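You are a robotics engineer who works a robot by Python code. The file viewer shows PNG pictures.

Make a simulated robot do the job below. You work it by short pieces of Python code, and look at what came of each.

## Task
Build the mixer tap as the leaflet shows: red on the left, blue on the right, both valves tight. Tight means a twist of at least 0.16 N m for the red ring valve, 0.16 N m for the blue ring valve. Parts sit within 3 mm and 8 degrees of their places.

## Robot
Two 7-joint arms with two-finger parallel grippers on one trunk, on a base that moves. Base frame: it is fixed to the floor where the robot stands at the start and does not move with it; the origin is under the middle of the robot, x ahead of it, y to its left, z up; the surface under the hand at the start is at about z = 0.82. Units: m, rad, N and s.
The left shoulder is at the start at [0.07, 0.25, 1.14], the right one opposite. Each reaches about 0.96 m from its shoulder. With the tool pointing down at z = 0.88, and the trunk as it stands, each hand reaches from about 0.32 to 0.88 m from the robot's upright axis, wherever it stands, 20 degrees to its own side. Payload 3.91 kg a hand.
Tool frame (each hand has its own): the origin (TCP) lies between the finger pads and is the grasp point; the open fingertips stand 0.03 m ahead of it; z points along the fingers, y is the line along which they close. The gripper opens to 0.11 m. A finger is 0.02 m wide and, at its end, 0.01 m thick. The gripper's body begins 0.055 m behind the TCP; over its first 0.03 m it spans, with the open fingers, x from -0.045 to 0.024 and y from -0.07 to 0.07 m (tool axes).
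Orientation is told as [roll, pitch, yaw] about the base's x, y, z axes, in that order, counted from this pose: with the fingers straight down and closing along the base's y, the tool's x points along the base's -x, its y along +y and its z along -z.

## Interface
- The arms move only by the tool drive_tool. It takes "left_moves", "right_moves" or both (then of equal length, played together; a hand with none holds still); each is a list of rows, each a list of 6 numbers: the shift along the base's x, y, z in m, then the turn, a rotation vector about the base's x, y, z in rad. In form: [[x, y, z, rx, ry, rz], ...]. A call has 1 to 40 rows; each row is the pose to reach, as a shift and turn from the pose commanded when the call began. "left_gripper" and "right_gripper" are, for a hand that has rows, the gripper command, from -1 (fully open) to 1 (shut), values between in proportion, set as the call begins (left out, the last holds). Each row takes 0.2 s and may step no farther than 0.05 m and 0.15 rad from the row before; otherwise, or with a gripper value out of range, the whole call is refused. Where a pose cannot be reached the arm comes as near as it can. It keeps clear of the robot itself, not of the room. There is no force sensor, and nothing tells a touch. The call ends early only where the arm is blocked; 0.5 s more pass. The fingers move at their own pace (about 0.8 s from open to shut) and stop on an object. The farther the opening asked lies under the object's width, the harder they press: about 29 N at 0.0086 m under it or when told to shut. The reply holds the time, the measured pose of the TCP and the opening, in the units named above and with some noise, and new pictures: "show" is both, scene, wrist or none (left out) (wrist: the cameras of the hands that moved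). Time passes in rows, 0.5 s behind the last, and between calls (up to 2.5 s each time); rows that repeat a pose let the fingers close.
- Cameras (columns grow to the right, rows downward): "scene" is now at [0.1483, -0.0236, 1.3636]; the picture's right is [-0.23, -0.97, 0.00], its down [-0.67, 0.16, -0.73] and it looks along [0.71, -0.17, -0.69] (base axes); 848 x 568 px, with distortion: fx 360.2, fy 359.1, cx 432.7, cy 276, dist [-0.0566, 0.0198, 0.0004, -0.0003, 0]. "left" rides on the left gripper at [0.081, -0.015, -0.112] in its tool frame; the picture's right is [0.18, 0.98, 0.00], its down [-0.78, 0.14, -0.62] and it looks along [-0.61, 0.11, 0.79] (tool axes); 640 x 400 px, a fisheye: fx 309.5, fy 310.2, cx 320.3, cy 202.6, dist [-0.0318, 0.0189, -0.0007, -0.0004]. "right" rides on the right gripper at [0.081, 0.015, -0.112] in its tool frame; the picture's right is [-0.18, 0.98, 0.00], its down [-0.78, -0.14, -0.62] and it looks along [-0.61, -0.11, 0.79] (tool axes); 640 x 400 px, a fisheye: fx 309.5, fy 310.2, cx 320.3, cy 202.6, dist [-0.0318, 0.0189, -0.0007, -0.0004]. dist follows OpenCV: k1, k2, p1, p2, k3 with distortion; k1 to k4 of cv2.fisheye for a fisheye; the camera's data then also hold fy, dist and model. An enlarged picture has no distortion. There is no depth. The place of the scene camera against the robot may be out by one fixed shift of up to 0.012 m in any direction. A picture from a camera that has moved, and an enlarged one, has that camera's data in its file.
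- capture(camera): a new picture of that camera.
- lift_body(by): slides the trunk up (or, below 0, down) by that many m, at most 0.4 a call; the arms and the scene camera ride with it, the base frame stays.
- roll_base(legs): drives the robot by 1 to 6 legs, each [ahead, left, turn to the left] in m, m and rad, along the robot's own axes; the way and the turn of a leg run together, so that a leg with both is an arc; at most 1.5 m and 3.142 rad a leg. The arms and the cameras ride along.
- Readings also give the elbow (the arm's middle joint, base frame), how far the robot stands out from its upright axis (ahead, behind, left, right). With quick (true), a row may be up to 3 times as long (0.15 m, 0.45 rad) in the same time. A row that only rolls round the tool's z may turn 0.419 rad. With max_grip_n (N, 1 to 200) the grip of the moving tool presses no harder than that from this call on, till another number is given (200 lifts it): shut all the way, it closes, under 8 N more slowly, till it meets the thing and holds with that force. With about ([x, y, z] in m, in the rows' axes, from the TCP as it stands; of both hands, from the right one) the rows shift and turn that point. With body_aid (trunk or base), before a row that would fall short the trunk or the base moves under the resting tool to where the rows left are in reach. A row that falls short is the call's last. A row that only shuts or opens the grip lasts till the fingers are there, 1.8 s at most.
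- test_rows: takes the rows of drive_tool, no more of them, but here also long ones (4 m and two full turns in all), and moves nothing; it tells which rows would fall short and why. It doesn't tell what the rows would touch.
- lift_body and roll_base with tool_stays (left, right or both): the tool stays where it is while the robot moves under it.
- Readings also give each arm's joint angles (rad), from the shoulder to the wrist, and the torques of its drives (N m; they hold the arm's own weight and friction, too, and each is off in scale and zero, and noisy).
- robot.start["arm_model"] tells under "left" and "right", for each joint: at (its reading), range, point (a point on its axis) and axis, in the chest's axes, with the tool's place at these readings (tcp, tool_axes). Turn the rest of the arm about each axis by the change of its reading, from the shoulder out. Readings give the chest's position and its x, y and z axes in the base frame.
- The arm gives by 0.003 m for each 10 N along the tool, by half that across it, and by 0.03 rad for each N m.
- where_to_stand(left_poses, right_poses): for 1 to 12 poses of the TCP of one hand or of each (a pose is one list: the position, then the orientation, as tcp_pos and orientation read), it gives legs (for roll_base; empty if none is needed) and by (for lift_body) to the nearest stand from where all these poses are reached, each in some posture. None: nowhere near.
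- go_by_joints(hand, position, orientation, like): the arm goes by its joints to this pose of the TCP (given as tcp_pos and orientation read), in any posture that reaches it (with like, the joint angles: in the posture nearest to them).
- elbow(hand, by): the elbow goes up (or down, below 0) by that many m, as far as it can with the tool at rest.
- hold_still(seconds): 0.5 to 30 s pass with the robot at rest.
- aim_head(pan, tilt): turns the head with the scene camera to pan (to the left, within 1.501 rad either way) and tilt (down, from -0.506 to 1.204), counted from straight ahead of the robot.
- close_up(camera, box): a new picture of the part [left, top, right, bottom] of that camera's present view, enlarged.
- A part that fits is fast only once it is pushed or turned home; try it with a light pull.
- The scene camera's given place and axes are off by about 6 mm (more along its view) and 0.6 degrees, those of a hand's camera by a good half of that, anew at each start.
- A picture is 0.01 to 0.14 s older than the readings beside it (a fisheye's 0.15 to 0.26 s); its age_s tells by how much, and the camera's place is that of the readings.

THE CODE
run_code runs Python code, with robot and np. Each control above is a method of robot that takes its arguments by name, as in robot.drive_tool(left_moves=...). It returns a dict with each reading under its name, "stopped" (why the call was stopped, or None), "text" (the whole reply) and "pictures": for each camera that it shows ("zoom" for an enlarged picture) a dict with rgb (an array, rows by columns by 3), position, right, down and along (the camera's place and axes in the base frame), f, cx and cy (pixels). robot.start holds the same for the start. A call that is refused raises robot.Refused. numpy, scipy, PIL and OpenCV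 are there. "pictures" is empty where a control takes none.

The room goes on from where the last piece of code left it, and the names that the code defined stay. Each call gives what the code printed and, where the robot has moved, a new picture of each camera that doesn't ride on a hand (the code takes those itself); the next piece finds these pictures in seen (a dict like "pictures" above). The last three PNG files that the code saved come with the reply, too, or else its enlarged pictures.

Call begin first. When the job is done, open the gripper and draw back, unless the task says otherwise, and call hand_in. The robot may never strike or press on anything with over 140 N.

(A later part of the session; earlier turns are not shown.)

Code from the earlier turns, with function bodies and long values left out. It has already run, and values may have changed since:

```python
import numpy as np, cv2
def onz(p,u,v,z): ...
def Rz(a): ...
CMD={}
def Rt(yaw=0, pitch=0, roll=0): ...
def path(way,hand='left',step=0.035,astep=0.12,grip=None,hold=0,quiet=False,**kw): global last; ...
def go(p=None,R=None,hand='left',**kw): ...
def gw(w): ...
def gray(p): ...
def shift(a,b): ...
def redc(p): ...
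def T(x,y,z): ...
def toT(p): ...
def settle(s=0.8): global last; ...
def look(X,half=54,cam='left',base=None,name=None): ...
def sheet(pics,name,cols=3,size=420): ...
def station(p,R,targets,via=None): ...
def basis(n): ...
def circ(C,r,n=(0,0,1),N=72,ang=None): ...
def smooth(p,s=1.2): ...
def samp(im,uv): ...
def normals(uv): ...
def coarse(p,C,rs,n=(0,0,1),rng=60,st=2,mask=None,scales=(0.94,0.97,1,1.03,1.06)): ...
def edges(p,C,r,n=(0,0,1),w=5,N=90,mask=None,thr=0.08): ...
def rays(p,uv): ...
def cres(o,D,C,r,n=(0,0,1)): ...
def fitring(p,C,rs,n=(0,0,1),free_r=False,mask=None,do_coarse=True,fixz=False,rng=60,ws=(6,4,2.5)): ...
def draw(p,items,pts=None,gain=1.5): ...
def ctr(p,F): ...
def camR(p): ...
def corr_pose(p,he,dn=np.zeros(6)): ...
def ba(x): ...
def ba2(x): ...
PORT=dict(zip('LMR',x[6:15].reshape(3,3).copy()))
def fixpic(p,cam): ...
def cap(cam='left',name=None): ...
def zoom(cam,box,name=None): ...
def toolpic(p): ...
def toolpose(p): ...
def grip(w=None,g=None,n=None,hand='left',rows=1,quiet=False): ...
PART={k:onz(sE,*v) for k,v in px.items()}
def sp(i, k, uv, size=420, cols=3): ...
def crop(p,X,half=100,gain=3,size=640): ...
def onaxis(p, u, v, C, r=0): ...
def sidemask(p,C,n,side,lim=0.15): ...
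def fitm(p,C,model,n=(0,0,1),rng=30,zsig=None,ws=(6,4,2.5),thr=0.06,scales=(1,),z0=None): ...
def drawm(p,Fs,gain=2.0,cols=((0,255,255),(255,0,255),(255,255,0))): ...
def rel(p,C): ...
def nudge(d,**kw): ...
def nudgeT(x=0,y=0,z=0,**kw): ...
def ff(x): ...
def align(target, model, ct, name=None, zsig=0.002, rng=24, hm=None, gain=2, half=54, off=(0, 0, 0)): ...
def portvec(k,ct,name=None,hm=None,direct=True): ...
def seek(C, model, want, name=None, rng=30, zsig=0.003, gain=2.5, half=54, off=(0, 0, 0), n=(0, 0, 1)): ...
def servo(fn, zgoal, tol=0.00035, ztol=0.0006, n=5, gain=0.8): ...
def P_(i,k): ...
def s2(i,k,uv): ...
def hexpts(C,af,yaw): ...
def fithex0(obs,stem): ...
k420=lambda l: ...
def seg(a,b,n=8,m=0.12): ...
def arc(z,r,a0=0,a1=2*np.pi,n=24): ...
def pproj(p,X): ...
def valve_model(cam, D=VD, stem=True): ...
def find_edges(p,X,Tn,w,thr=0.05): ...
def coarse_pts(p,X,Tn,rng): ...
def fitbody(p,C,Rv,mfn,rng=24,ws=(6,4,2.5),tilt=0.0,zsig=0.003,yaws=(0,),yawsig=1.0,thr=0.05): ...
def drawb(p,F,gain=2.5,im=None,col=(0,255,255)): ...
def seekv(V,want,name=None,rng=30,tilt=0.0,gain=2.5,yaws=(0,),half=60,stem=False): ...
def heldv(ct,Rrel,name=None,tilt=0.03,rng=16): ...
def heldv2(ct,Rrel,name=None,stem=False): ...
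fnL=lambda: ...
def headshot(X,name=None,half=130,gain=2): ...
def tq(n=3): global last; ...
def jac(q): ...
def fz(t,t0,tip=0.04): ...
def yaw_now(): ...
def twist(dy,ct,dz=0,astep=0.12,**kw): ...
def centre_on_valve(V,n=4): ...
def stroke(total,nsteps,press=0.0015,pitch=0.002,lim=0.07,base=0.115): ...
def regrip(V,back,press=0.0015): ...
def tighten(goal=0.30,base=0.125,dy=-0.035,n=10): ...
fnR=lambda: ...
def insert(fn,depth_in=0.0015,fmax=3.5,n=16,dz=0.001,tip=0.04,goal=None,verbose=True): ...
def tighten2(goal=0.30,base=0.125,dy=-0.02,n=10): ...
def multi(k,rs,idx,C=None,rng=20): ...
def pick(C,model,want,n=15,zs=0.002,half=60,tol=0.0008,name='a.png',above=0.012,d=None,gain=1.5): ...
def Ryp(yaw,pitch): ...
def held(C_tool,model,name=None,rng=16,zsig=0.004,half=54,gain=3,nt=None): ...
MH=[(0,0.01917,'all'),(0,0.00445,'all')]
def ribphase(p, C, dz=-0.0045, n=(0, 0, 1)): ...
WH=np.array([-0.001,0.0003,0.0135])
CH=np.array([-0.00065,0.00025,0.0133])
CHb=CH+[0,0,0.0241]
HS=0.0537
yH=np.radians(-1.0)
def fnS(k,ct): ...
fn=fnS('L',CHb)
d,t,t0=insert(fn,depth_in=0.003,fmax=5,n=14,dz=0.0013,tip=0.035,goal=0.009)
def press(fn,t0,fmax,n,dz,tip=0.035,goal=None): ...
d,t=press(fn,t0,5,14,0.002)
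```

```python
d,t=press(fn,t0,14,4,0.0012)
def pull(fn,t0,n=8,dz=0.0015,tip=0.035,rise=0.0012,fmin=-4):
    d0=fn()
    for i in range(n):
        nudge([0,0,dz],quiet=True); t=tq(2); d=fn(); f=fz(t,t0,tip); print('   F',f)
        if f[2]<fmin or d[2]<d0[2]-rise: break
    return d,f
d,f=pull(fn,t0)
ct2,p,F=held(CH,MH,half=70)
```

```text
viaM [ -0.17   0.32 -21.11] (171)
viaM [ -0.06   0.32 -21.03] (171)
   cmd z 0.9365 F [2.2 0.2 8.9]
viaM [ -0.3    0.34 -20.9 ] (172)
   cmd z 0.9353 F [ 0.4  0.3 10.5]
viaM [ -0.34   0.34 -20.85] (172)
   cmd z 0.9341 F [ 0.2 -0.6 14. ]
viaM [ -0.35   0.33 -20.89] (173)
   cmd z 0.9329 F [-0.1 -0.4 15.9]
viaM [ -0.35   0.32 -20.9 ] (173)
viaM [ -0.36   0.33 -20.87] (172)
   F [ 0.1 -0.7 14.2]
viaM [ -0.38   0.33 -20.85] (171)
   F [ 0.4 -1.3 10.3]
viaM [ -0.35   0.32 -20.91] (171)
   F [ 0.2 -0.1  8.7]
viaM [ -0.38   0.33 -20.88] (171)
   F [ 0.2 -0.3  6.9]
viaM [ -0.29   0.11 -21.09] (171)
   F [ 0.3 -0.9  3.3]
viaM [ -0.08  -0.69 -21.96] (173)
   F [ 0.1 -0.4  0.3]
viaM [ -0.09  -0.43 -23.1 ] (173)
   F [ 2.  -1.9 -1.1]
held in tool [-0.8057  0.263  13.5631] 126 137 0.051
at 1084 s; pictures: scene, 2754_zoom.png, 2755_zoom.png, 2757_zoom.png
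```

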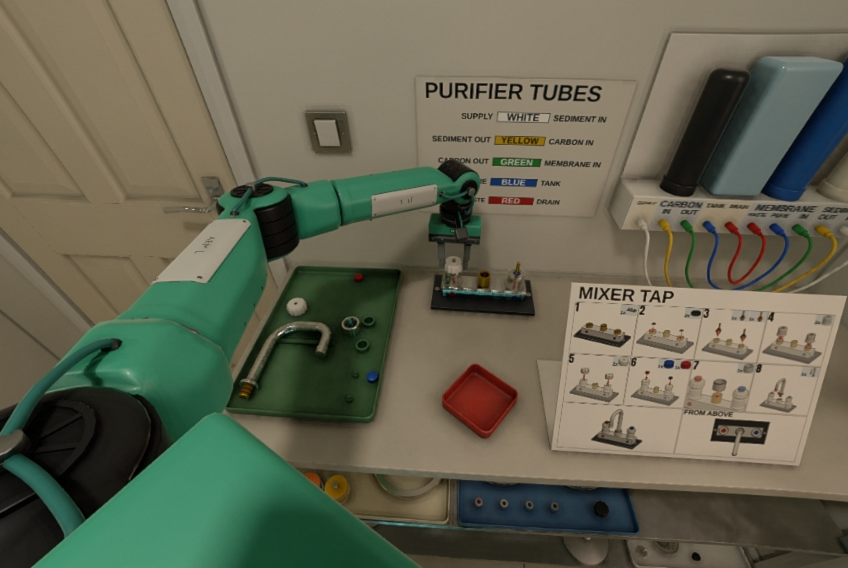

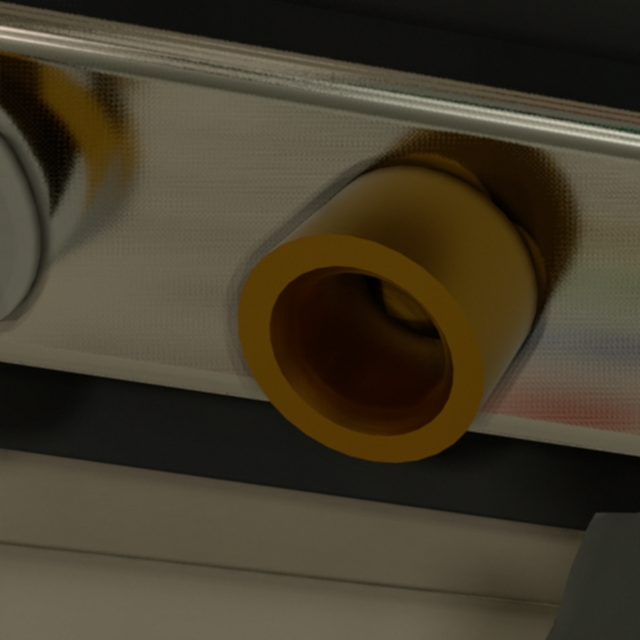

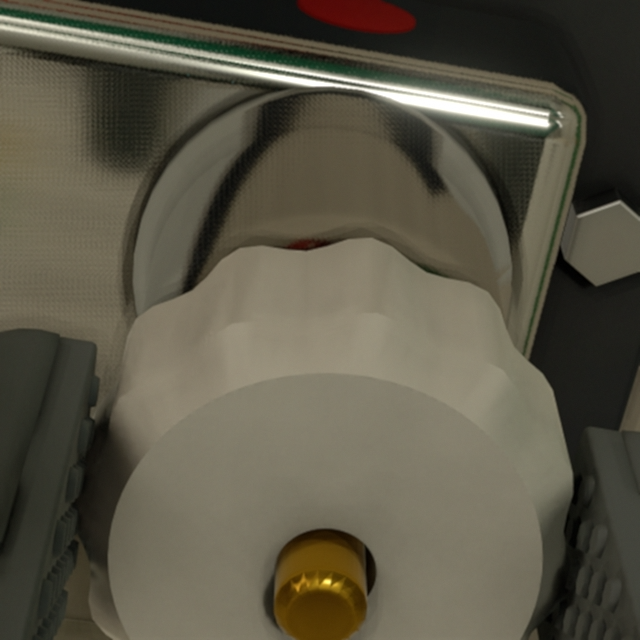

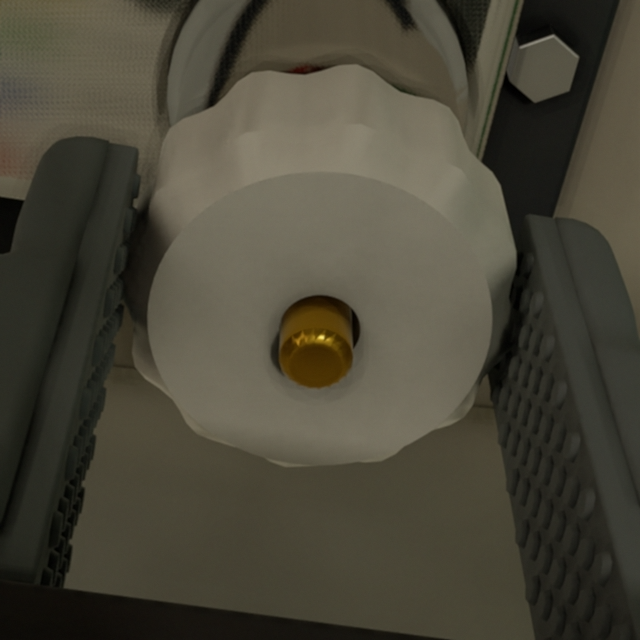

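```python
nudge([0,0,-0.003],quiet=True); t=tq(2); d=fn(); print(fz(t,t0,0.035))
grip(0.060); settle()
d,F,p=seek(PORT['L']+[0,0,0.0453],MH,WH,'c.png',gain=1.5,half=70); print(ribphase(p,F['C']))
nudge([0,0,0.06],step=0.015)
path([(T(0.80,-0.15,1.0),None),(T(0.78,0.10,0.99),Rt(np.radians(7.3))),(PART['h1']+[0,0,0.11],None),(PART['h1']+[0,0,0.06],None)],grip=gw(0.060)); settle()
d,F,p=seek(PART['h1'],MH,WH,'a.png',gain=1.5,half=66); print(ribphase(p,F['C']))
b=cap('left','b.png')
```

```text
viaM [ -0.07  -0.69 -21.24] (170)
[ 1.2 -1.3  2.9]
left t=1086.5 pos=[ 0.8187 -0.3872  0.9395] err_mm=[-2.5  1.7 -0.9] rerr=[ 0.     0.002 -0.003] w=0.0598 q=[1.374, 0.728, -1.496, 1.196, -1.688, 1.461, -2.241] tq=[36.16, 2.73, 7.68, 0.34, -0.22, 0.19, 0.18] chest_z=1.2337 
part T [ 0.8766 -0.2388  0.927 ] inl 128 150 0.053 in tool [-1.61 -0.28 12.9 ]
(np.float64(1.6404477156679569), np.float64(0.5584817998637363), np.float64(23.350000000000104))
left t=1088.6 pos=[ 0.8216 -0.3877  0.9989] err_mm=[ 0.4  1.2 -1.5] rerr=[ 0.     0.002 -0.003] w=0.0598 q=[1.45, 0.742, -1.471, 1.222, -1.662, 1.555, -2.234] tq=[34.86, 0.37, 7.54, -0.41, -0.14, 0.11, 0.14] chest_z=1.2337 
left t=1092.9 pos=[ 0.7928 -0.0016  0.9081] err_mm=[-0.8  3.4  1.5] rerr=[-0.001  0.004 -0.006] w=0.0598 q=[1.162, 1.497, -1.484, 1.548, -1.592, 1.25, -2.515] tq=[14.39, 9.98, 7.77, -1.14, -0.25, 0.09, 0.19] chest_z=1.2349 
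part T [0.7817 0.1309 0.8465] inl 144 148 0.047 in tool [ 0.48 -4.4  59.82]
(np.float64(6.603620472136075), np.float64(0.7045313445769831), np.float64(23.2500000000001))
at 1094 s; pictures: scene, c.png, a.png, b.png
```

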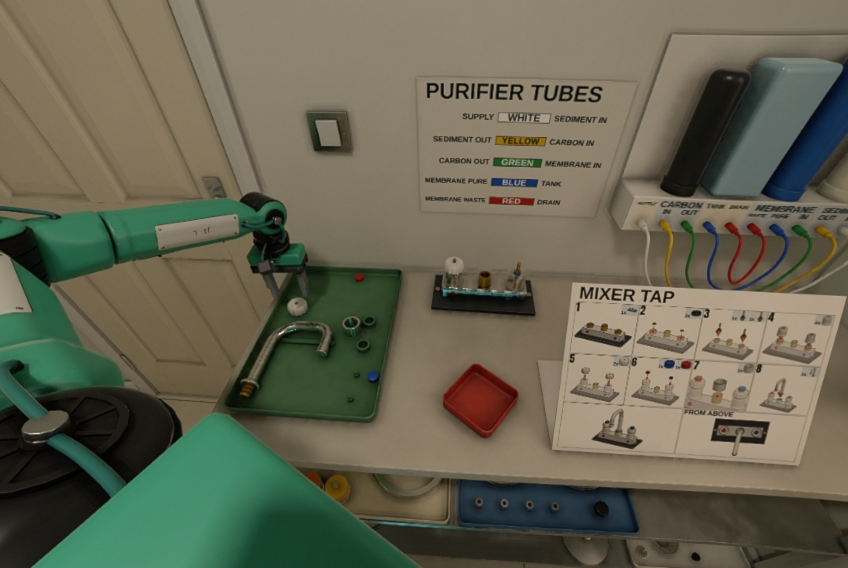

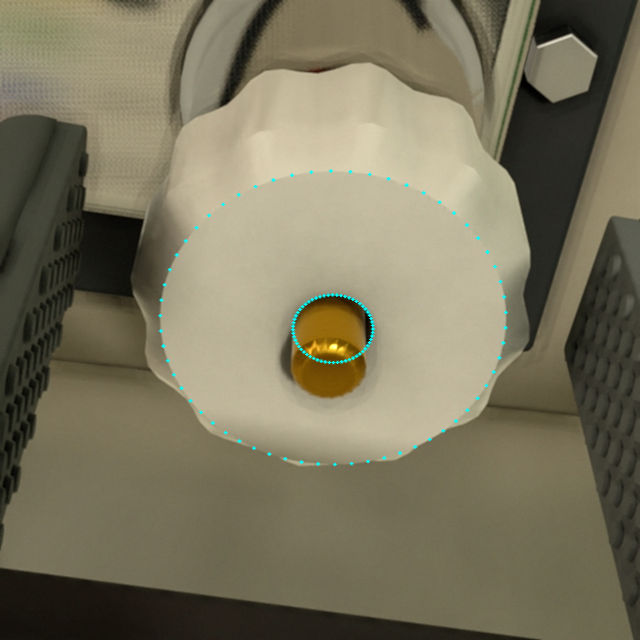

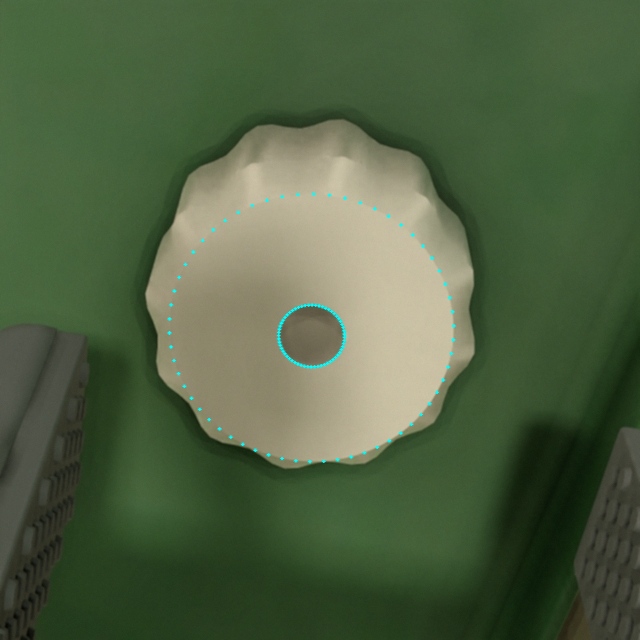

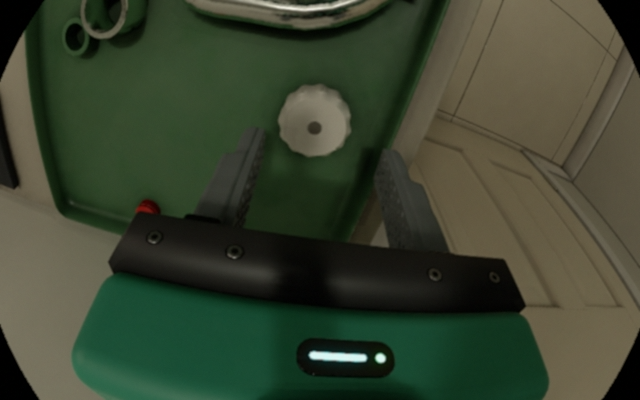

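```python
rim=[toT(onz(b,u,v,0.84)) for u,v in ((432,45),(412,95),(392,145))]; print(rim)
grip(0.055); settle()
ct0,ct1=pick(F['C'],MH,WH,n=25,half=66)
nudge([0,0,0.03],step=0.008); settle()
ct2,p,F=held(ct1,MH,'b.png',half=70,gain=1.5); ph=ribphase(p,F['C']); print(ph)
CH=(ct1+ct2)/2; CHb=CH+[0,0,0.0241]
yH=np.radians(7.3-ph[0])
path([(T(0.78,0.10,0.99),None),(T(0.79,-0.36,1.01),Rt(yH)),(PORT['R']+[0,0,0.115],None),(PORT['R']+[0,0,0.102],None)]); settle()
ct2,p,F=held(CH,MH,half=70)
fn=fnS('R',CHb)
d=servo(fn,0.005,n=2,gain=0.6,tol=0.0008,ztol=0.0015)
d=servo(fn,0.002,n=5,gain=0.5,tol=0.0006,ztol=0.001)
c=headshot(PORT['R']+[0,0,0.05],'c.png',130)
```

```text
[array([0.7089, 0.1802, 0.84  ]), array([0.7433, 0.1814, 0.84  ]), array([0.7799, 0.1834, 0.84  ])]
left t=1094.3 pos=[ 0.7935 -0.002   0.9076] err_mm=[-0.1  3.   1. ] rerr=[-0.003 -0.002 -0.007] w=0.055 q=[1.162, 1.501, -1.484, 1.552, -1.595, 1.244, -2.512] tq=[14.52, 9.95, 7.76, -1.06, -0.14, 0.11, 0.13] chest_z=1.2349 
part T [0.7827 0.1317 0.8484] inl 152 157 0.047 in tool [ 0.91 -4.64 60.36]
part T [0.783  0.1299 0.8471] inl 161 163 0.05 in tool [-0.62  2.35 25.17]
part T [0.7825 0.131  0.848 ] inl 163 168 0.05 in tool [-1.71  0.8  12.34]
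part T [0.7827 0.1314 0.8471] inl 163 167 0.05 in tool [-1.51  1.57 12.93]
part T [0.7833 0.1315 0.8485] inl 161 167 0.047 in tool [-1.33  0.27 12.56]
left t=1101.0 pos=[ 0.7907 -0.0067  0.8601] err_mm=[-1.2  1.  -0.8] rerr=[-0.003 -0.001 -0.007] w=0.055 q=[1.112, 1.45, -1.546, 1.508, -1.602, 1.131, -2.503] tq=[15.92, 11.96, 7.56, -0.88, -0.15, 0.15, 0.17] chest_z=1.237 
width 0.0442
held in tool [-1.0848  0.2599 12.1864] 166 172 0.052
left t=1104.6 pos=[ 0.7913 -0.0084  0.892 ] err_mm=[-0.6 -0.7  1.1] rerr=[-0.004  0.    -0.005] w=0.0442 q=[1.145, 1.478, -1.508, 1.545, -1.6, 1.206, -2.496] tq=[15.89, 10.72, 7.97, -0.82, -0.21, 0.13, 0.17] chest_z=1.237 
held in tool [-1.1017  0.2451 12.2556] 160 165 0.048
(np.float64(7.24715255509151), np.float64(0.5673239594492832), np.float64(23.2500000000001))
left t=1110.7 pos=[ 0.7959 -0.5333  0.9833] err_mm=[-0.2  2.7 -0.5] rerr=[-0.003  0.002 -0.002] w=0.0442 q=[1.461, 0.387, -1.494, 0.894, -1.672, 1.531, -2.185] tq=[40.78, -0.17, 6.58, -0.05, -0.1, 0.14, 0.15] chest_z=1.2328 
held in tool [-1.1266  0.2369 12.2608] 157 166 0.04
viaM [ -1.51  -2.58 -64.27] (176)
viaM [  0.35   0.71 -59.24] (175)
left t=1112.9 pos=[ 0.7942 -0.5359  0.9785] err_mm=[0.1 2.4 0.2] rerr=[-0.001  0.002 -0.   ] w=0.0442 q=[1.454, 0.379, -1.496, 0.888, -1.674, 1.524, -2.182] tq=[41.42, -0.39, 6.18, 0.1, -0.17, 0.11, 0.15] chest_z=1.2328 
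viaM [  0.36   0.72 -59.26] (175)
viaM [  0.36   0.01 -55.49] (174)
left t=1114.4 pos=[ 0.7938 -0.536   0.9751] err_mm=[-0.6  2.   0.4] rerr=[-0.001  0.002 -0.   ] w=0.0442 q=[1.45, 0.38, -1.497, 0.89, -1.676, 1.52, -2.182] tq=[41.63, -0.27, 6.41, 0.1, -0.16, 0.13, 0.14] chest_z=1.2328
at 1114 s; pictures: scene, a.png, b.png, c.png
```

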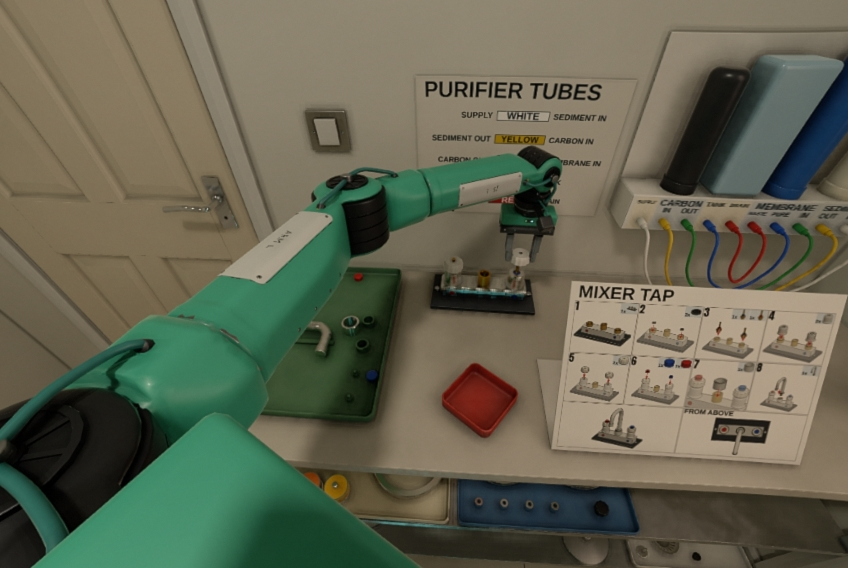

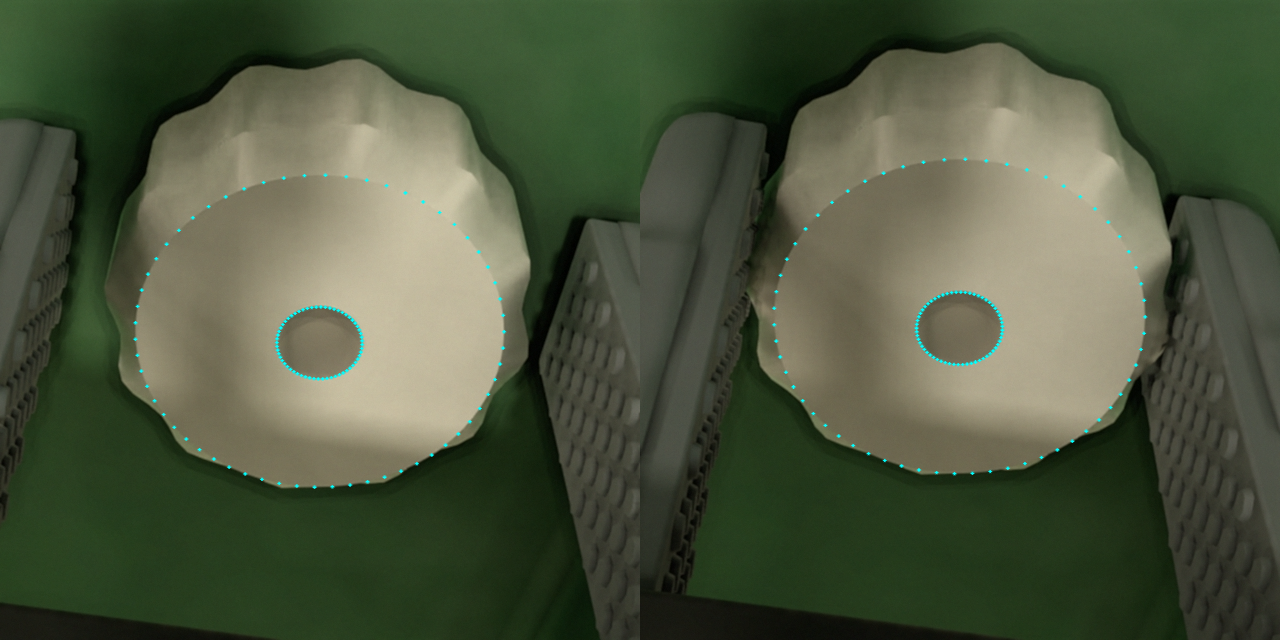

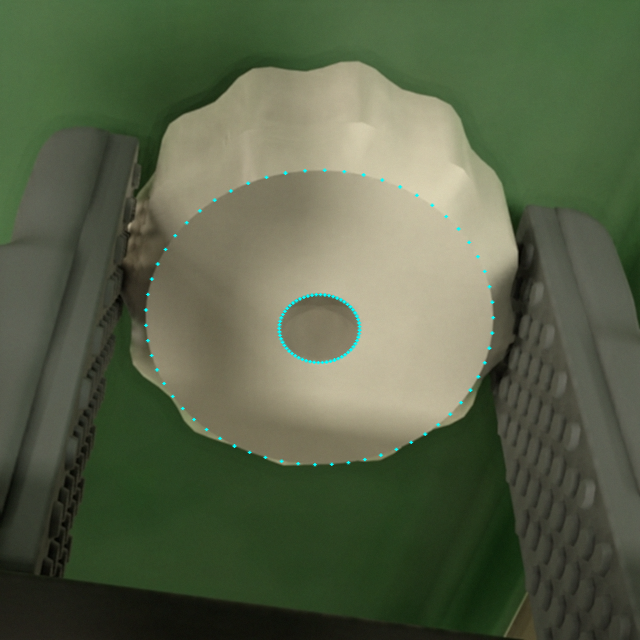

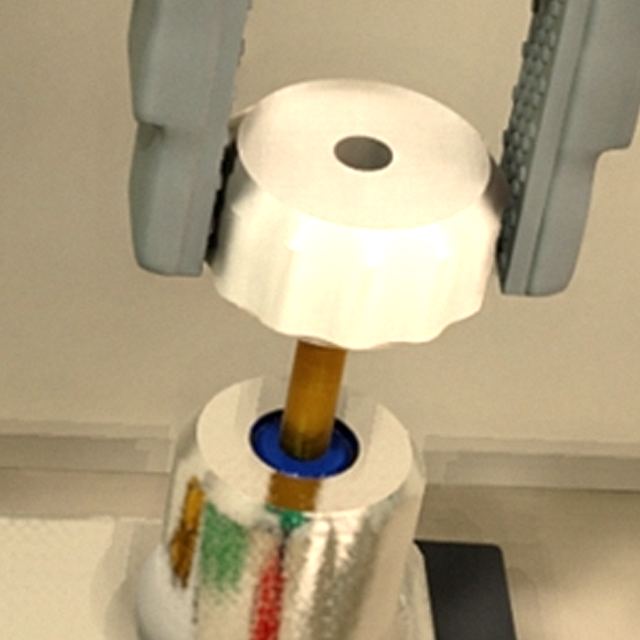

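```python
d,t,t0=insert(fn,depth_in=0.003,fmax=5,n=16,dz=0.0013,tip=0.035,goal=0.006)
if d[2]>0.005:
    d,t=press(fn,t0,6,18,0.002)
c=headshot(PORT['R']+[0,0,0.03],'a.png',130)
if d[2]>HS-0.022:
    nudge([0,0,0.002],quiet=True); grip(0.060); settle()
    d,F,p=seek(PORT['R']+[0,0,0.0453],MH,WH,'b.png',gain=1.5,half=70); print(ribphase(p,F['C']))
    nudge([0,0,0.06],step=0.015)
```

```text
viaM [  0.39   0.05 -55.58] (175)
viaM [  0.38   0.24 -54.6 ] (174)
   cmd z 0.9734 F [ 0.1 -0.1 -0.2]
viaM [  0.53  -0.62 -53.5 ] (176)
   cmd z 0.9721 F [-0.   0.  -0.1]
viaM [ -0.37  -0.31 -51.89] (175)
   cmd z 0.9708 F [-0.   0.1  0.3]
viaM [ -0.43  -0.09 -50.03] (175)
   cmd z 0.9695 F [ 0.  -0.1 -0.2]
viaM [ -0.31   0.13 -49.11] (176)
   cmd z 0.9682 F [ 0.2 -0.  -0.3]
viaM [ -0.45   0.22 -47.61] (177)
   cmd z 0.9669 F [0.3 0.3 0.4]
viaM [ -0.45   0.23 -47.63] (177)
viaM [ -0.83   0.32 -45.54] (177)
   cmd z 0.9649 F [0.9 2.4 0.9]
viaM [ -0.29   0.25 -43.7 ] (175)
   cmd z 0.9629 F [2.2 1.8 0.8]
viaM [ -0.45   0.11 -40.95] (176)
   cmd z 0.9609 F [0.9 0.8 0.8]
viaM [ -0.5    0.23 -40.08] (176)
   cmd z 0.9589 F [0.5 0.5 0.5]
viaM [ -0.52   0.28 -37.81] (177)
   cmd z 0.9569 F [0.5 0.3 0.4]
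viaM [ -0.68   0.28 -35.6 ] (178)
   cmd z 0.9549 F [0.3 0.4 0. ]
viaM [ -0.52   0.09 -34.26] (176)
   cmd z 0.9529 F [2.5 1.1 1.2]
viaM [ -0.38   0.11 -31.97] (177)
   cmd z 0.9509 F [0.8 0.7 0.6]
viaM [ -0.58   0.2  -29.67] (176)
   cmd z 0.9489 F [0.5 0.3 0.3]
viaM [ -0.68   0.23 -27.87] (176)
   cmd z 0.9469 F [0.4 0.3 0. ]
viaM [ -0.74   0.23 -25.49] (177)
   cmd z 0.9449 F [ 0.3  0.4 -0. ]
viaM [ -0.61   0.27 -23.83] (177)
   cmd z 0.9429 F [2.  2.5 1.4]
viaM [ -0.63   0.24 -22.98] (176)
   cmd z 0.9409 F [2.1 2.6 1.9]
viaM [ -0.62  -0.06 -20.18] (178)
   cmd z 0.9389 F [3.1 0.9 2.4]
viaM [ -0.64  -0.06 -20.18] (177)
   cmd z 0.9369 F [0.8 1.2 5.2]
viaM [ -0.65  -0.07 -20.16] (178)
   cmd z 0.9349 F [0.4 1.9 8.9]
left t=1150.7 pos=[ 0.7957 -0.5371  0.9365] err_mm=[ 0.6 -0.5 -0.4] rerr=[ 0.     0.001 -0.001] w=0.0597 q=[1.403, 0.36, -1.508, 0.845, -1.689, 1.468, -2.204] tq=[41.51, -0.01, 6.05, -0.18, -0.15, 0.07, 0.1] chest_z=1.2324 
part T [ 0.8777 -0.3908  0.9271] inl 123 141 0.043 in tool [-0.17  0.49  9.21]
(np.float64(1.456158360407624), np.float64(0.5770843949551572), np.float64(23.350000000000104))
left t=1152.6 pos=[ 0.7932 -0.5366  0.9958] err_mm=[-1.9  0.  -1.1] rerr=[ 0.     0.001 -0.001] w=0.0597 q=[1.478, 0.382, -1.492, 0.897, -1.667, 1.548, -2.178] tq=[40.65, -0.62, 6.41, -0.42, -0.1, 0.17, 0.1] chest_z=1.2324
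at 1153 s; pictures: scene, a.png, b.png
```

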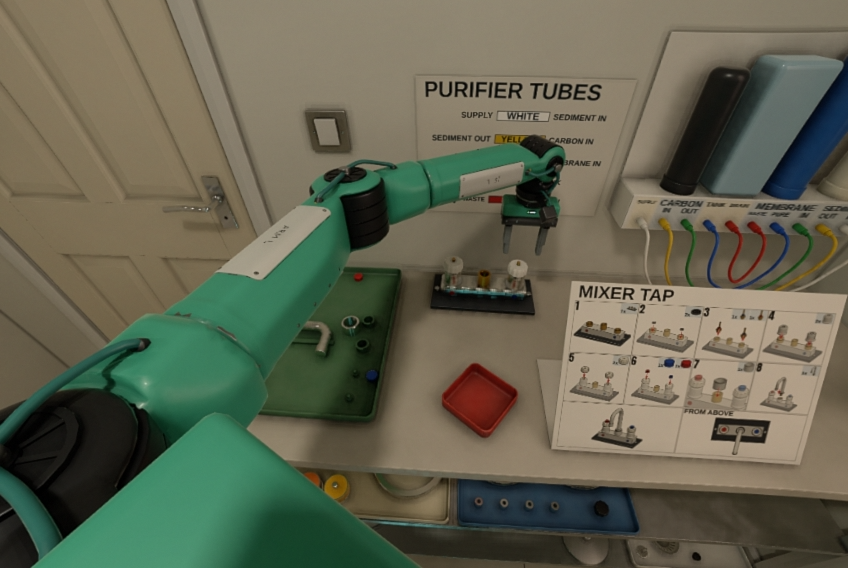

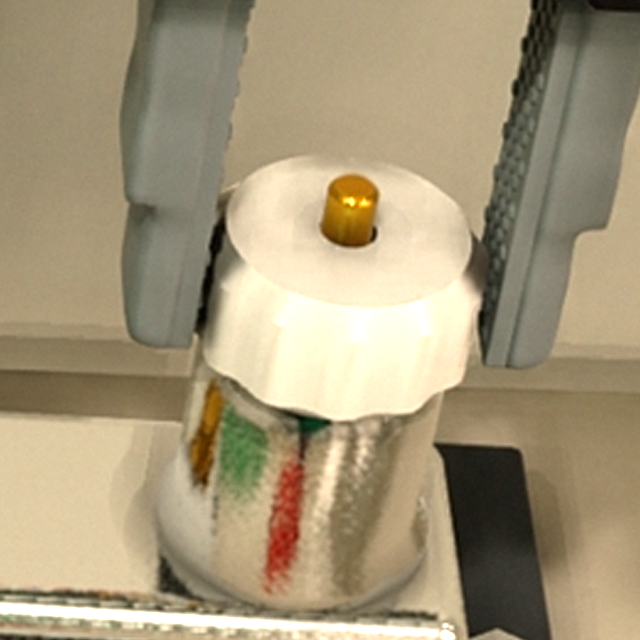

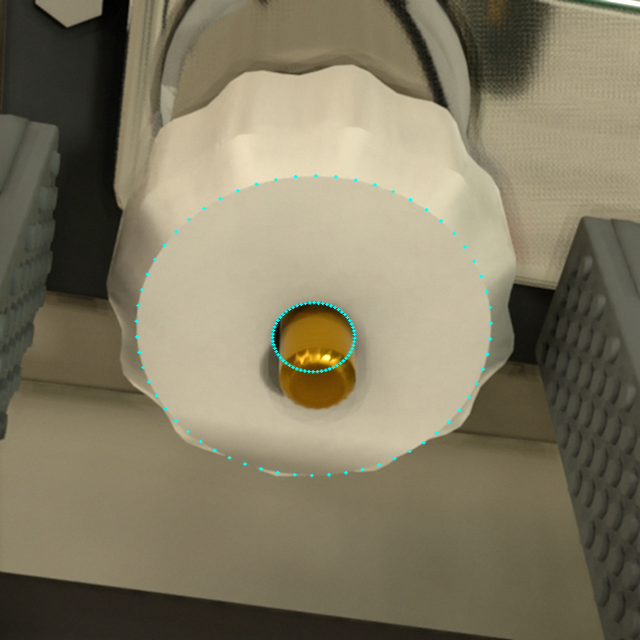

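```python
Rc_=Ryp(0.0,-0.13); Ccap=T(0.9079,0.0112,0.8321)
path([(T(0.80,-0.36,1.01),None),(T(0.80,-0.03,0.99),Rc_),(T(0.87,0.011,0.93),None)],grip=gw(0.036)); settle()
pa=look(Ccap)
go(Ccap+T(-0.004,0,0.05)); settle()
pb=look(Ccap)
sheet([crop(pa,Ccap,140,2.5),crop(pb,Ccap,170,2.5)],'a.png',cols=2,size=640)
zoom('scene',[280,100,450,300],'b.png')
```

```text
left t=1156.9 pos=[ 0.8595 -0.1402  0.9296] err_mm=[ 0.7 -0.6 -0.4] rerr=[ 0.003  0.    -0.004] w=0.0358 q=[1.33, 1.225, -1.536, 1.428, -1.71, 1.269, -2.463] tq=[24.41, 4.92, 8.22, -0.79, -0.32, 0.11, 0.2] chest_z=1.2306 
left t=1158.6 pos=[ 0.8935 -0.1444  0.8804] err_mm=[ 1.3  0.8 -1.7] rerr=[ 0.003  0.002 -0.004] w=0.0358 q=[1.264, 1.121, -1.539, 1.23, -1.693, 1.187, -2.553] tq=[27.08, 6.87, 7.41, -0.63, -0.32, -0.03, 0.18] chest_z=1.2307
at 1159 s; pictures: scene, a.png, b.png
```

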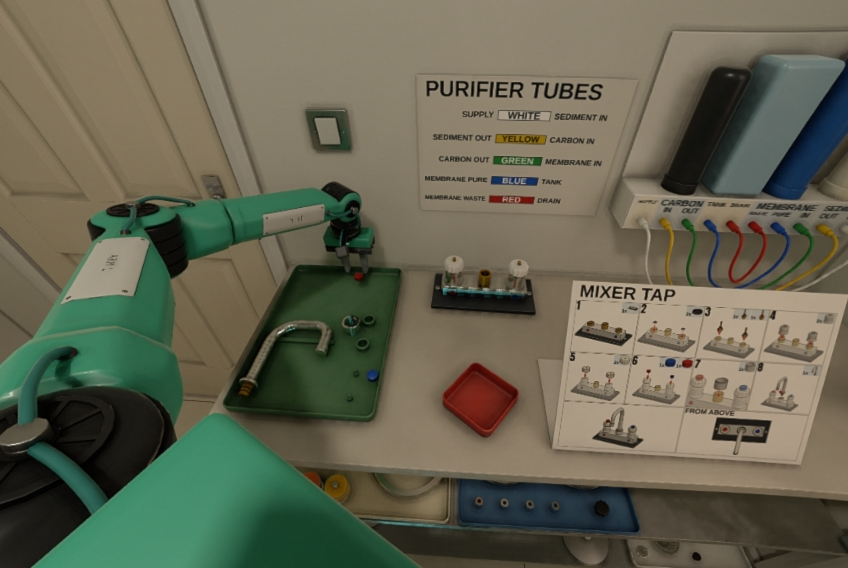

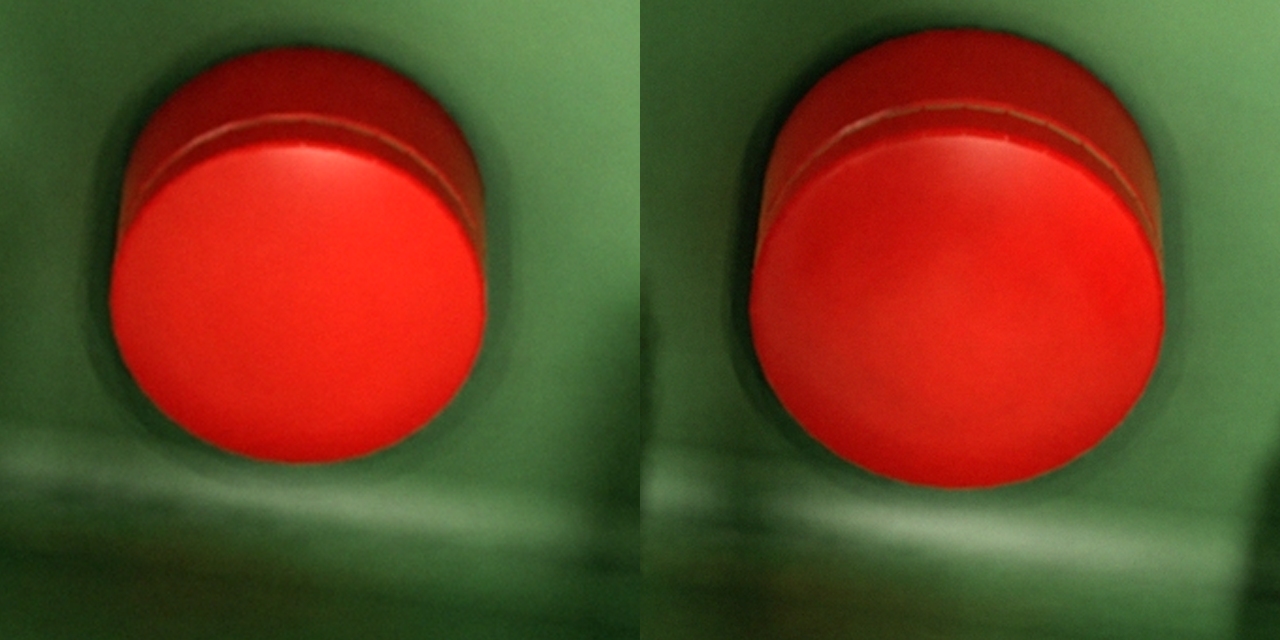

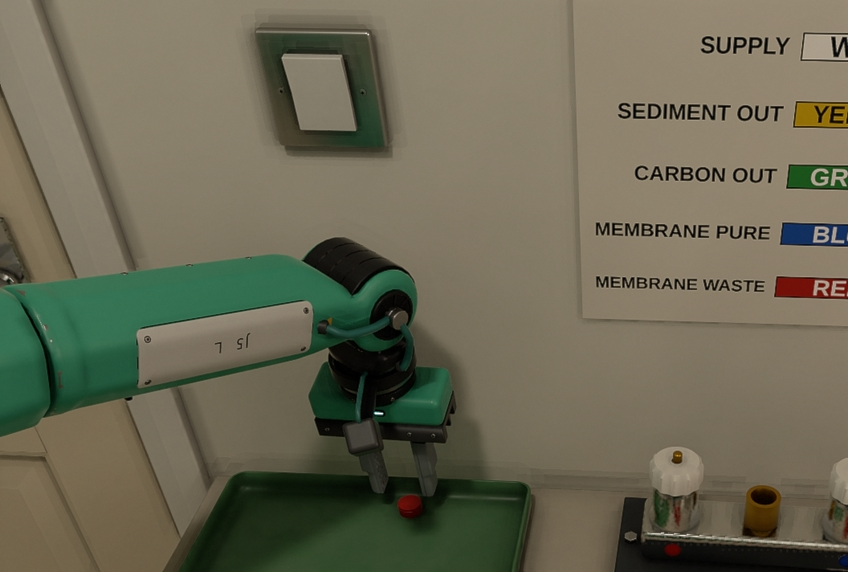

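```python
def capm(r,h): return [(0,r,'far'),(-h,r,'near')]
for h in (0.009,0.0095,0.010,0.0105,0.011):
    out=[]
    for p in (pa,pb,P_(0,'capR'),P_(3,'capR'),P_(4,'capR')):
        F=fitm(p,Ccap,capm(0.011,h),rng=26,zsig=0.01); out.append((round(F['C'][2],4),F['inl'],round(F['rms'],3)))
    print(h,out)
for i in (0,3,4):
    F=fitm(P_(i,'h2'),PART['h2'],MH,rng=16,zsig=0.01); print(i,'handle top',F['C'][2])
```

```text
0.009 [(np.float64(0.8386), 77, 0.081), (np.float64(0.8385), 75, 0.077), (np.float64(0.8411), 75, 0.069), (np.float64(0.843), 68, 0.086), (np.float64(0.8442), 41, 0.113)]
0.0095 [(np.float64(0.837), 81, 0.059), (np.float64(0.8373), 80, 0.061), (np.float64(0.8388), 77, 0.06), (np.float64(0.8408), 76, 0.075), (np.float64(0.8412), 53, 0.111)]
0.01 [(np.float64(0.8355), 82, 0.038), (np.float64(0.8363), 80, 0.035), (np.float64(0.8367), 77, 0.044), (np.float64(0.8385), 78, 0.058), (np.float64(0.8385), 63, 0.104)]
0.0105 [(np.float64(0.8341), 82, 0.033), (np.float64(0.8352), 80, 0.032), (np.float64(0.8347), 79, 0.052), (np.float64(0.8364), 80, 0.042), (np.float64(0.8358), 72, 0.083)]
0.011 [(np.float64(0.8326), 82, 0.058), (np.float64(0.8342), 80, 0.055), (np.float64(0.8324), 82, 0.067), (np.float64(0.8343), 80, 0.051), (np.float64(0.8333), 80, 0.077)]
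0 handle top 0.8465505941389372
3 handle top 0.8474010147517713
4 handle top 0.8463093542766668
at 1159 s; pictures: none, as the robot has not moved
```

```python
MC=capm(0.0111,0.0105); WC=np.array([-0.0015,0.0003,0.0233]); Ccap=T(0.9079,0.0112,0.8334)
ct0,ct1=pick(Ccap,MC,WC,n=20,zs=0.001,half=54,above=0.008,gain=2.5)
nudge([0,0,0.025],step=0.008); nudge(T(-0.04,0,0.02)); settle()
ct2,p,F=held(ct1,MC,'b.png',gain=2.5)
```

```text
part T [0.9065 0.0108 0.8341] inl 80 80 0.031 in tool [ 4.92 -1.71 45.93]
part T [0.9078 0.0106 0.8342] inl 82 82 0.044 in tool [-0.93  0.36 32.78]
part T [0.906  0.0112 0.8343] inl 81 82 0.061 in tool [-2.33  0.13 23.3 ]
part T [0.906  0.0112 0.8345] inl 82 82 0.058 in tool [-2.2   0.23 23.16]
left t=1163.4 pos=[ 0.8898 -0.1461  0.8574] err_mm=[ 0.5  0.7 -0. ] rerr=[ 0.004  0.001 -0.003] w=0.0358 q=[1.227, 1.108, -1.546, 1.222, -1.7, 1.143, -2.543] tq=[26.32, 7.71, 7.48, -0.63, -0.25, 0.04, 0.16] chest_z=1.2306 
width 0.0208
held in tool [-2.0321  0.2779 22.4975] 70 74 0.053
left t=1167.0 pos=[ 0.8885 -0.1472  0.8816] err_mm=[-0.8 -0.4 -0.8] rerr=[ 0.002  0.003 -0.004] w=0.0208 q=[1.258, 1.126, -1.532, 1.248, -1.698, 1.19, -2.541] tq=[25.85, 6.37, 7.5, -1.0, -0.17, 0.1, 0.11] chest_z=1.2307 
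left t=1167.9 pos=[ 0.8493 -0.1386  0.9044] err_mm=[-0.6  1.3  2. ] rerr=[ 0.003  0.002 -0.004] w=0.0208 q=[1.285, 1.227, -1.55, 1.445, -1.724, 1.215, -2.44] tq=[23.15, 5.7, 8.15, -0.87, -0.16, 0.11, 0.11] chest_z=1.2329 
held in tool [-1.9955  0.2595 22.3858] 68 71 0.043
at 1169 s; pictures: scene, a.png, b.png
```

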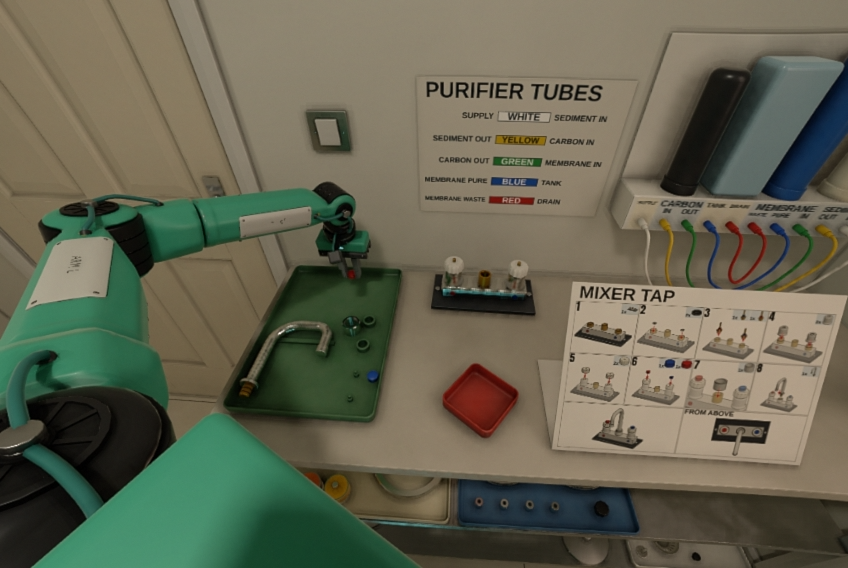

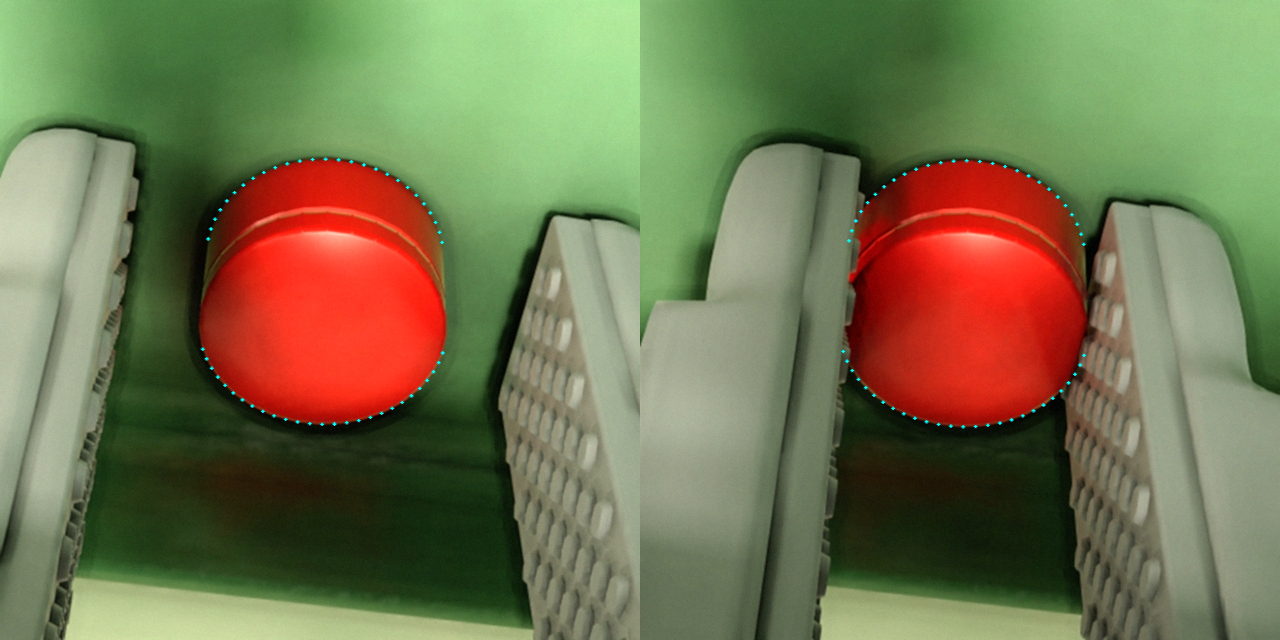

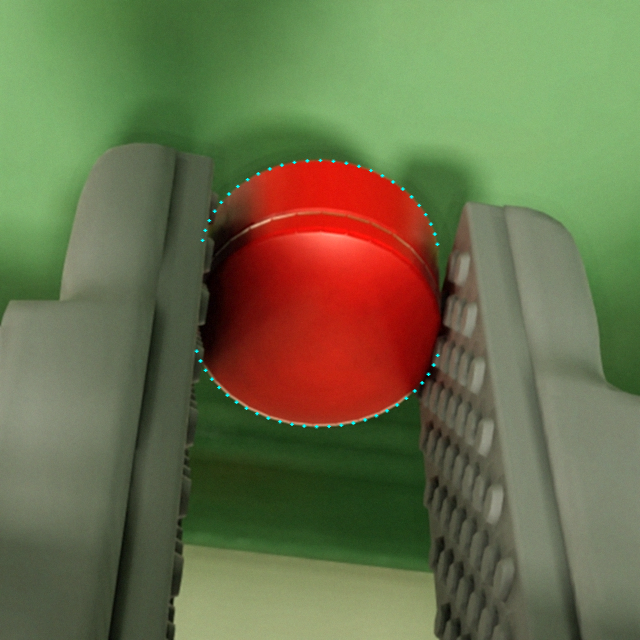

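```python
CC=np.array([-0.0023,0.00027,0.0230]); CCb=CC+Rc_.T@np.array([0,0,-0.0109]); off=Rc_@CCb
path([(T(0.83,-0.03,0.99),None),(T(0.83,-0.2,1.0),None),(PORT['L']+[0,0,HS+0.025]-off,None),(PORT['L']+[0,0,HS+0.012]-off,None)]); settle()
ct2,p,F=held(CC,MC,'b.png',gain=2)
fn=fnS('L',CCb)
d=servo(fn,0.005,n=2,gain=0.6,tol=0.0008,ztol=0.0015)
d=servo(fn,0.002,n=5,gain=0.5,tol=0.0005,ztol=0.001)
c=headshot(PORT['L']+[0,0,0.055],'a.png',90)
```

```text
left t=1171.3 pos=[ 0.8146 -0.3867  0.9818] err_mm=[-2.2  0.9  0.8] rerr=[ 0.001 -0.    -0.003] w=0.0208 q=[1.433, 0.785, -1.499, 1.347, -1.773, 1.456, -2.122] tq=[33.87, 1.42, 8.23, -0.12, -0.22, -0.02, 0.12] chest_z=1.2306 
held in tool [-2.8169  0.4665 24.1033] 69 70 0.051
viaM [  0.03  -0.11 -65.85] (170)
viaM [ -0.37  -0.67 -58.12] (170)
left t=1174.2 pos=[ 0.816  -0.3864  0.9746] err_mm=[-0.8  1.3  0.8] rerr=[ 0.001 -0.    -0.003] w=0.0208 q=[1.421, 0.784, -1.501, 1.342, -1.778, 1.443, -2.122] tq=[34.36, 1.26, 8.09, -0.12, -0.27, 0.09, 0.14] chest_z=1.2306 
viaM [ -0.38  -0.66 -58.11] (171)
viaM [  0.72  -1.08 -55.34] (171)
viaM [  0.71  -1.01 -55.37] (171)
viaM [ -0.94  -0.94 -55.23] (170)
viaM [ -1.09   0.13 -55.95] (170)
viaM [ -0.05  -0.42 -55.04] (171)
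left t=1180.7 pos=[ 0.8151 -0.3872  0.9708] err_mm=[-0.9  2.2 -1.1] rerr=[ 0.003  0.001 -0.003] w=0.0208 q=[1.417, 0.782, -1.503, 1.342, -1.782, 1.438, -2.122] tq=[34.56, 1.11, 8.03, 0.09, -0.3, 0.09, 0.14] chest_z=1.2306
at 1181 s; pictures: scene, b.png, a.png
```

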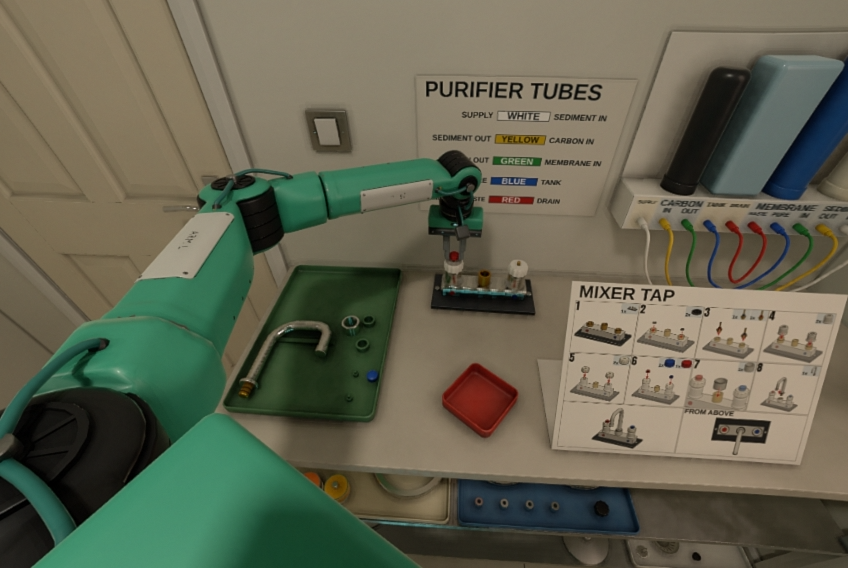

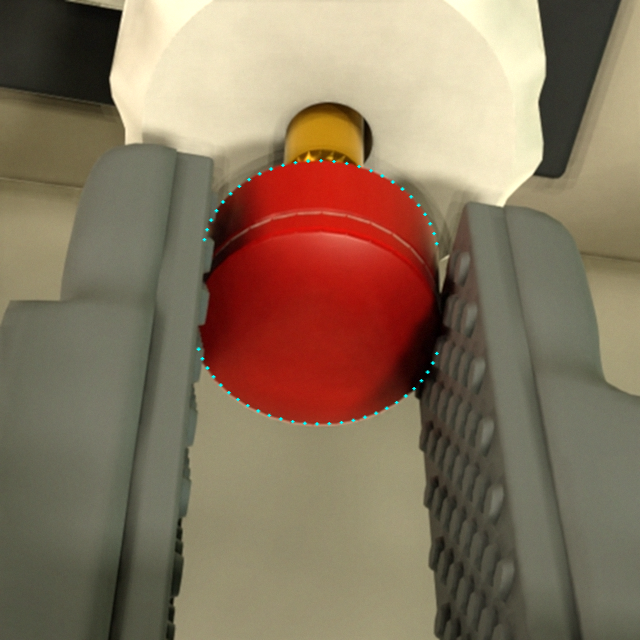

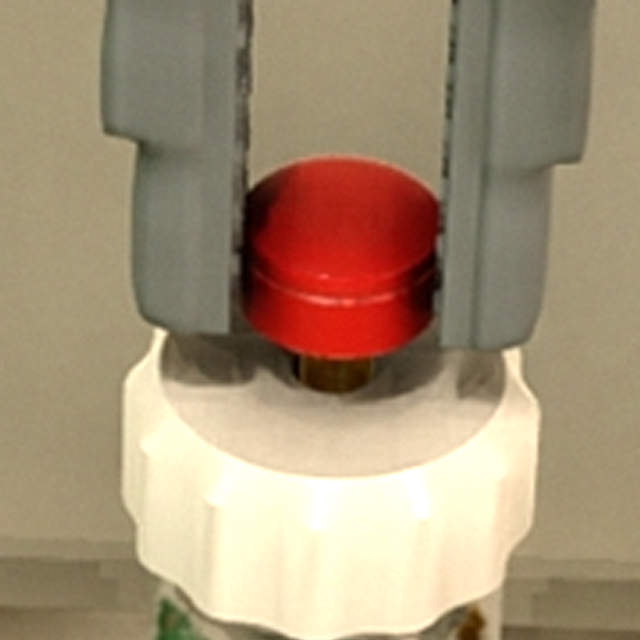

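```python
d,t,t0=insert(fn,depth_in=0.0025,fmax=5,n=16,dz=0.001,tip=0.032)
print(d)
c=headshot(PORT['L']+[0,0,0.05],'a.png',90)
ct2,p,F=held(CC,MC,'b.png',gain=2)
```

```text
viaM [ -0.04  -0.37 -55.05] (171)
viaM [ -0.76   0.6  -54.54] (170)
   cmd z 0.9709 F [ 0.  -0.1  0.1]
viaM [  0.2    0.18 -53.58] (172)
   cmd z 0.9699 F [ 0.1 -0.1  0. ]
viaM [  0.29  -0.33 -52.54] (171)
   cmd z 0.9689 F [0.6 0.  0.6]
viaM [ -0.13   0.43 -52.37] (172)
   cmd z 0.9679 F [0.5 0.4 0.4]
viaM [  0.1    0.51 -52.27] (172)
   cmd z 0.9669 F [2.5 1.3 2.6]
viaM [ -0.24   0.51 -52.04] (173)
   cmd z 0.9669 F [1.6 1.5 2.7]
viaM [ -0.43   0.09 -50.44] (172)
   cmd z 0.9669 F [1.6 0.4 0. ]
viaM [ -0.62   0.11 -49.76] (172)
   cmd z 0.9659 F [0.8 0.8 0.3]
viaM [ -0.33  -0.19 -48.34] (172)
   cmd z 0.9649 F [2.5 0.4 0.9]
viaM [ -0.47   0.18 -46.8 ] (171)
   cmd z 0.9639 F [1.1 0.6 0.3]
viaM [ -0.56  -0.47 -45.79] (171)
   cmd z 0.9629 F [ 0.3 -0.  -0.2]
viaM [ -0.56  -0.47 -45.83] (171)
   cmd z 0.9619 F [ 0.3 -0.1  0.2]
viaM [ -0.63   0.05 -44.91] (170)
   cmd z 0.9609 F [0.2 0.1 0.4]
viaM [ -0.33  -0.11 -44.91] (170)
   cmd z 0.9599 F [ 2.5 -0.4  2.7]
viaM [ -0.33  -0.06 -44.93] (171)
   cmd z 0.9589 F [0.4 0.9 4.6]
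viaM [ -0.43   0.01 -44.86] (171)
   cmd z 0.9579 F [0.4 0.1 6.4]
[-0.0004  0.0001  0.0088]
held in tool [-2.3075  0.3225 23.3389] 72 74 0.044
at 1206 s; pictures: scene, a.png, b.png
```

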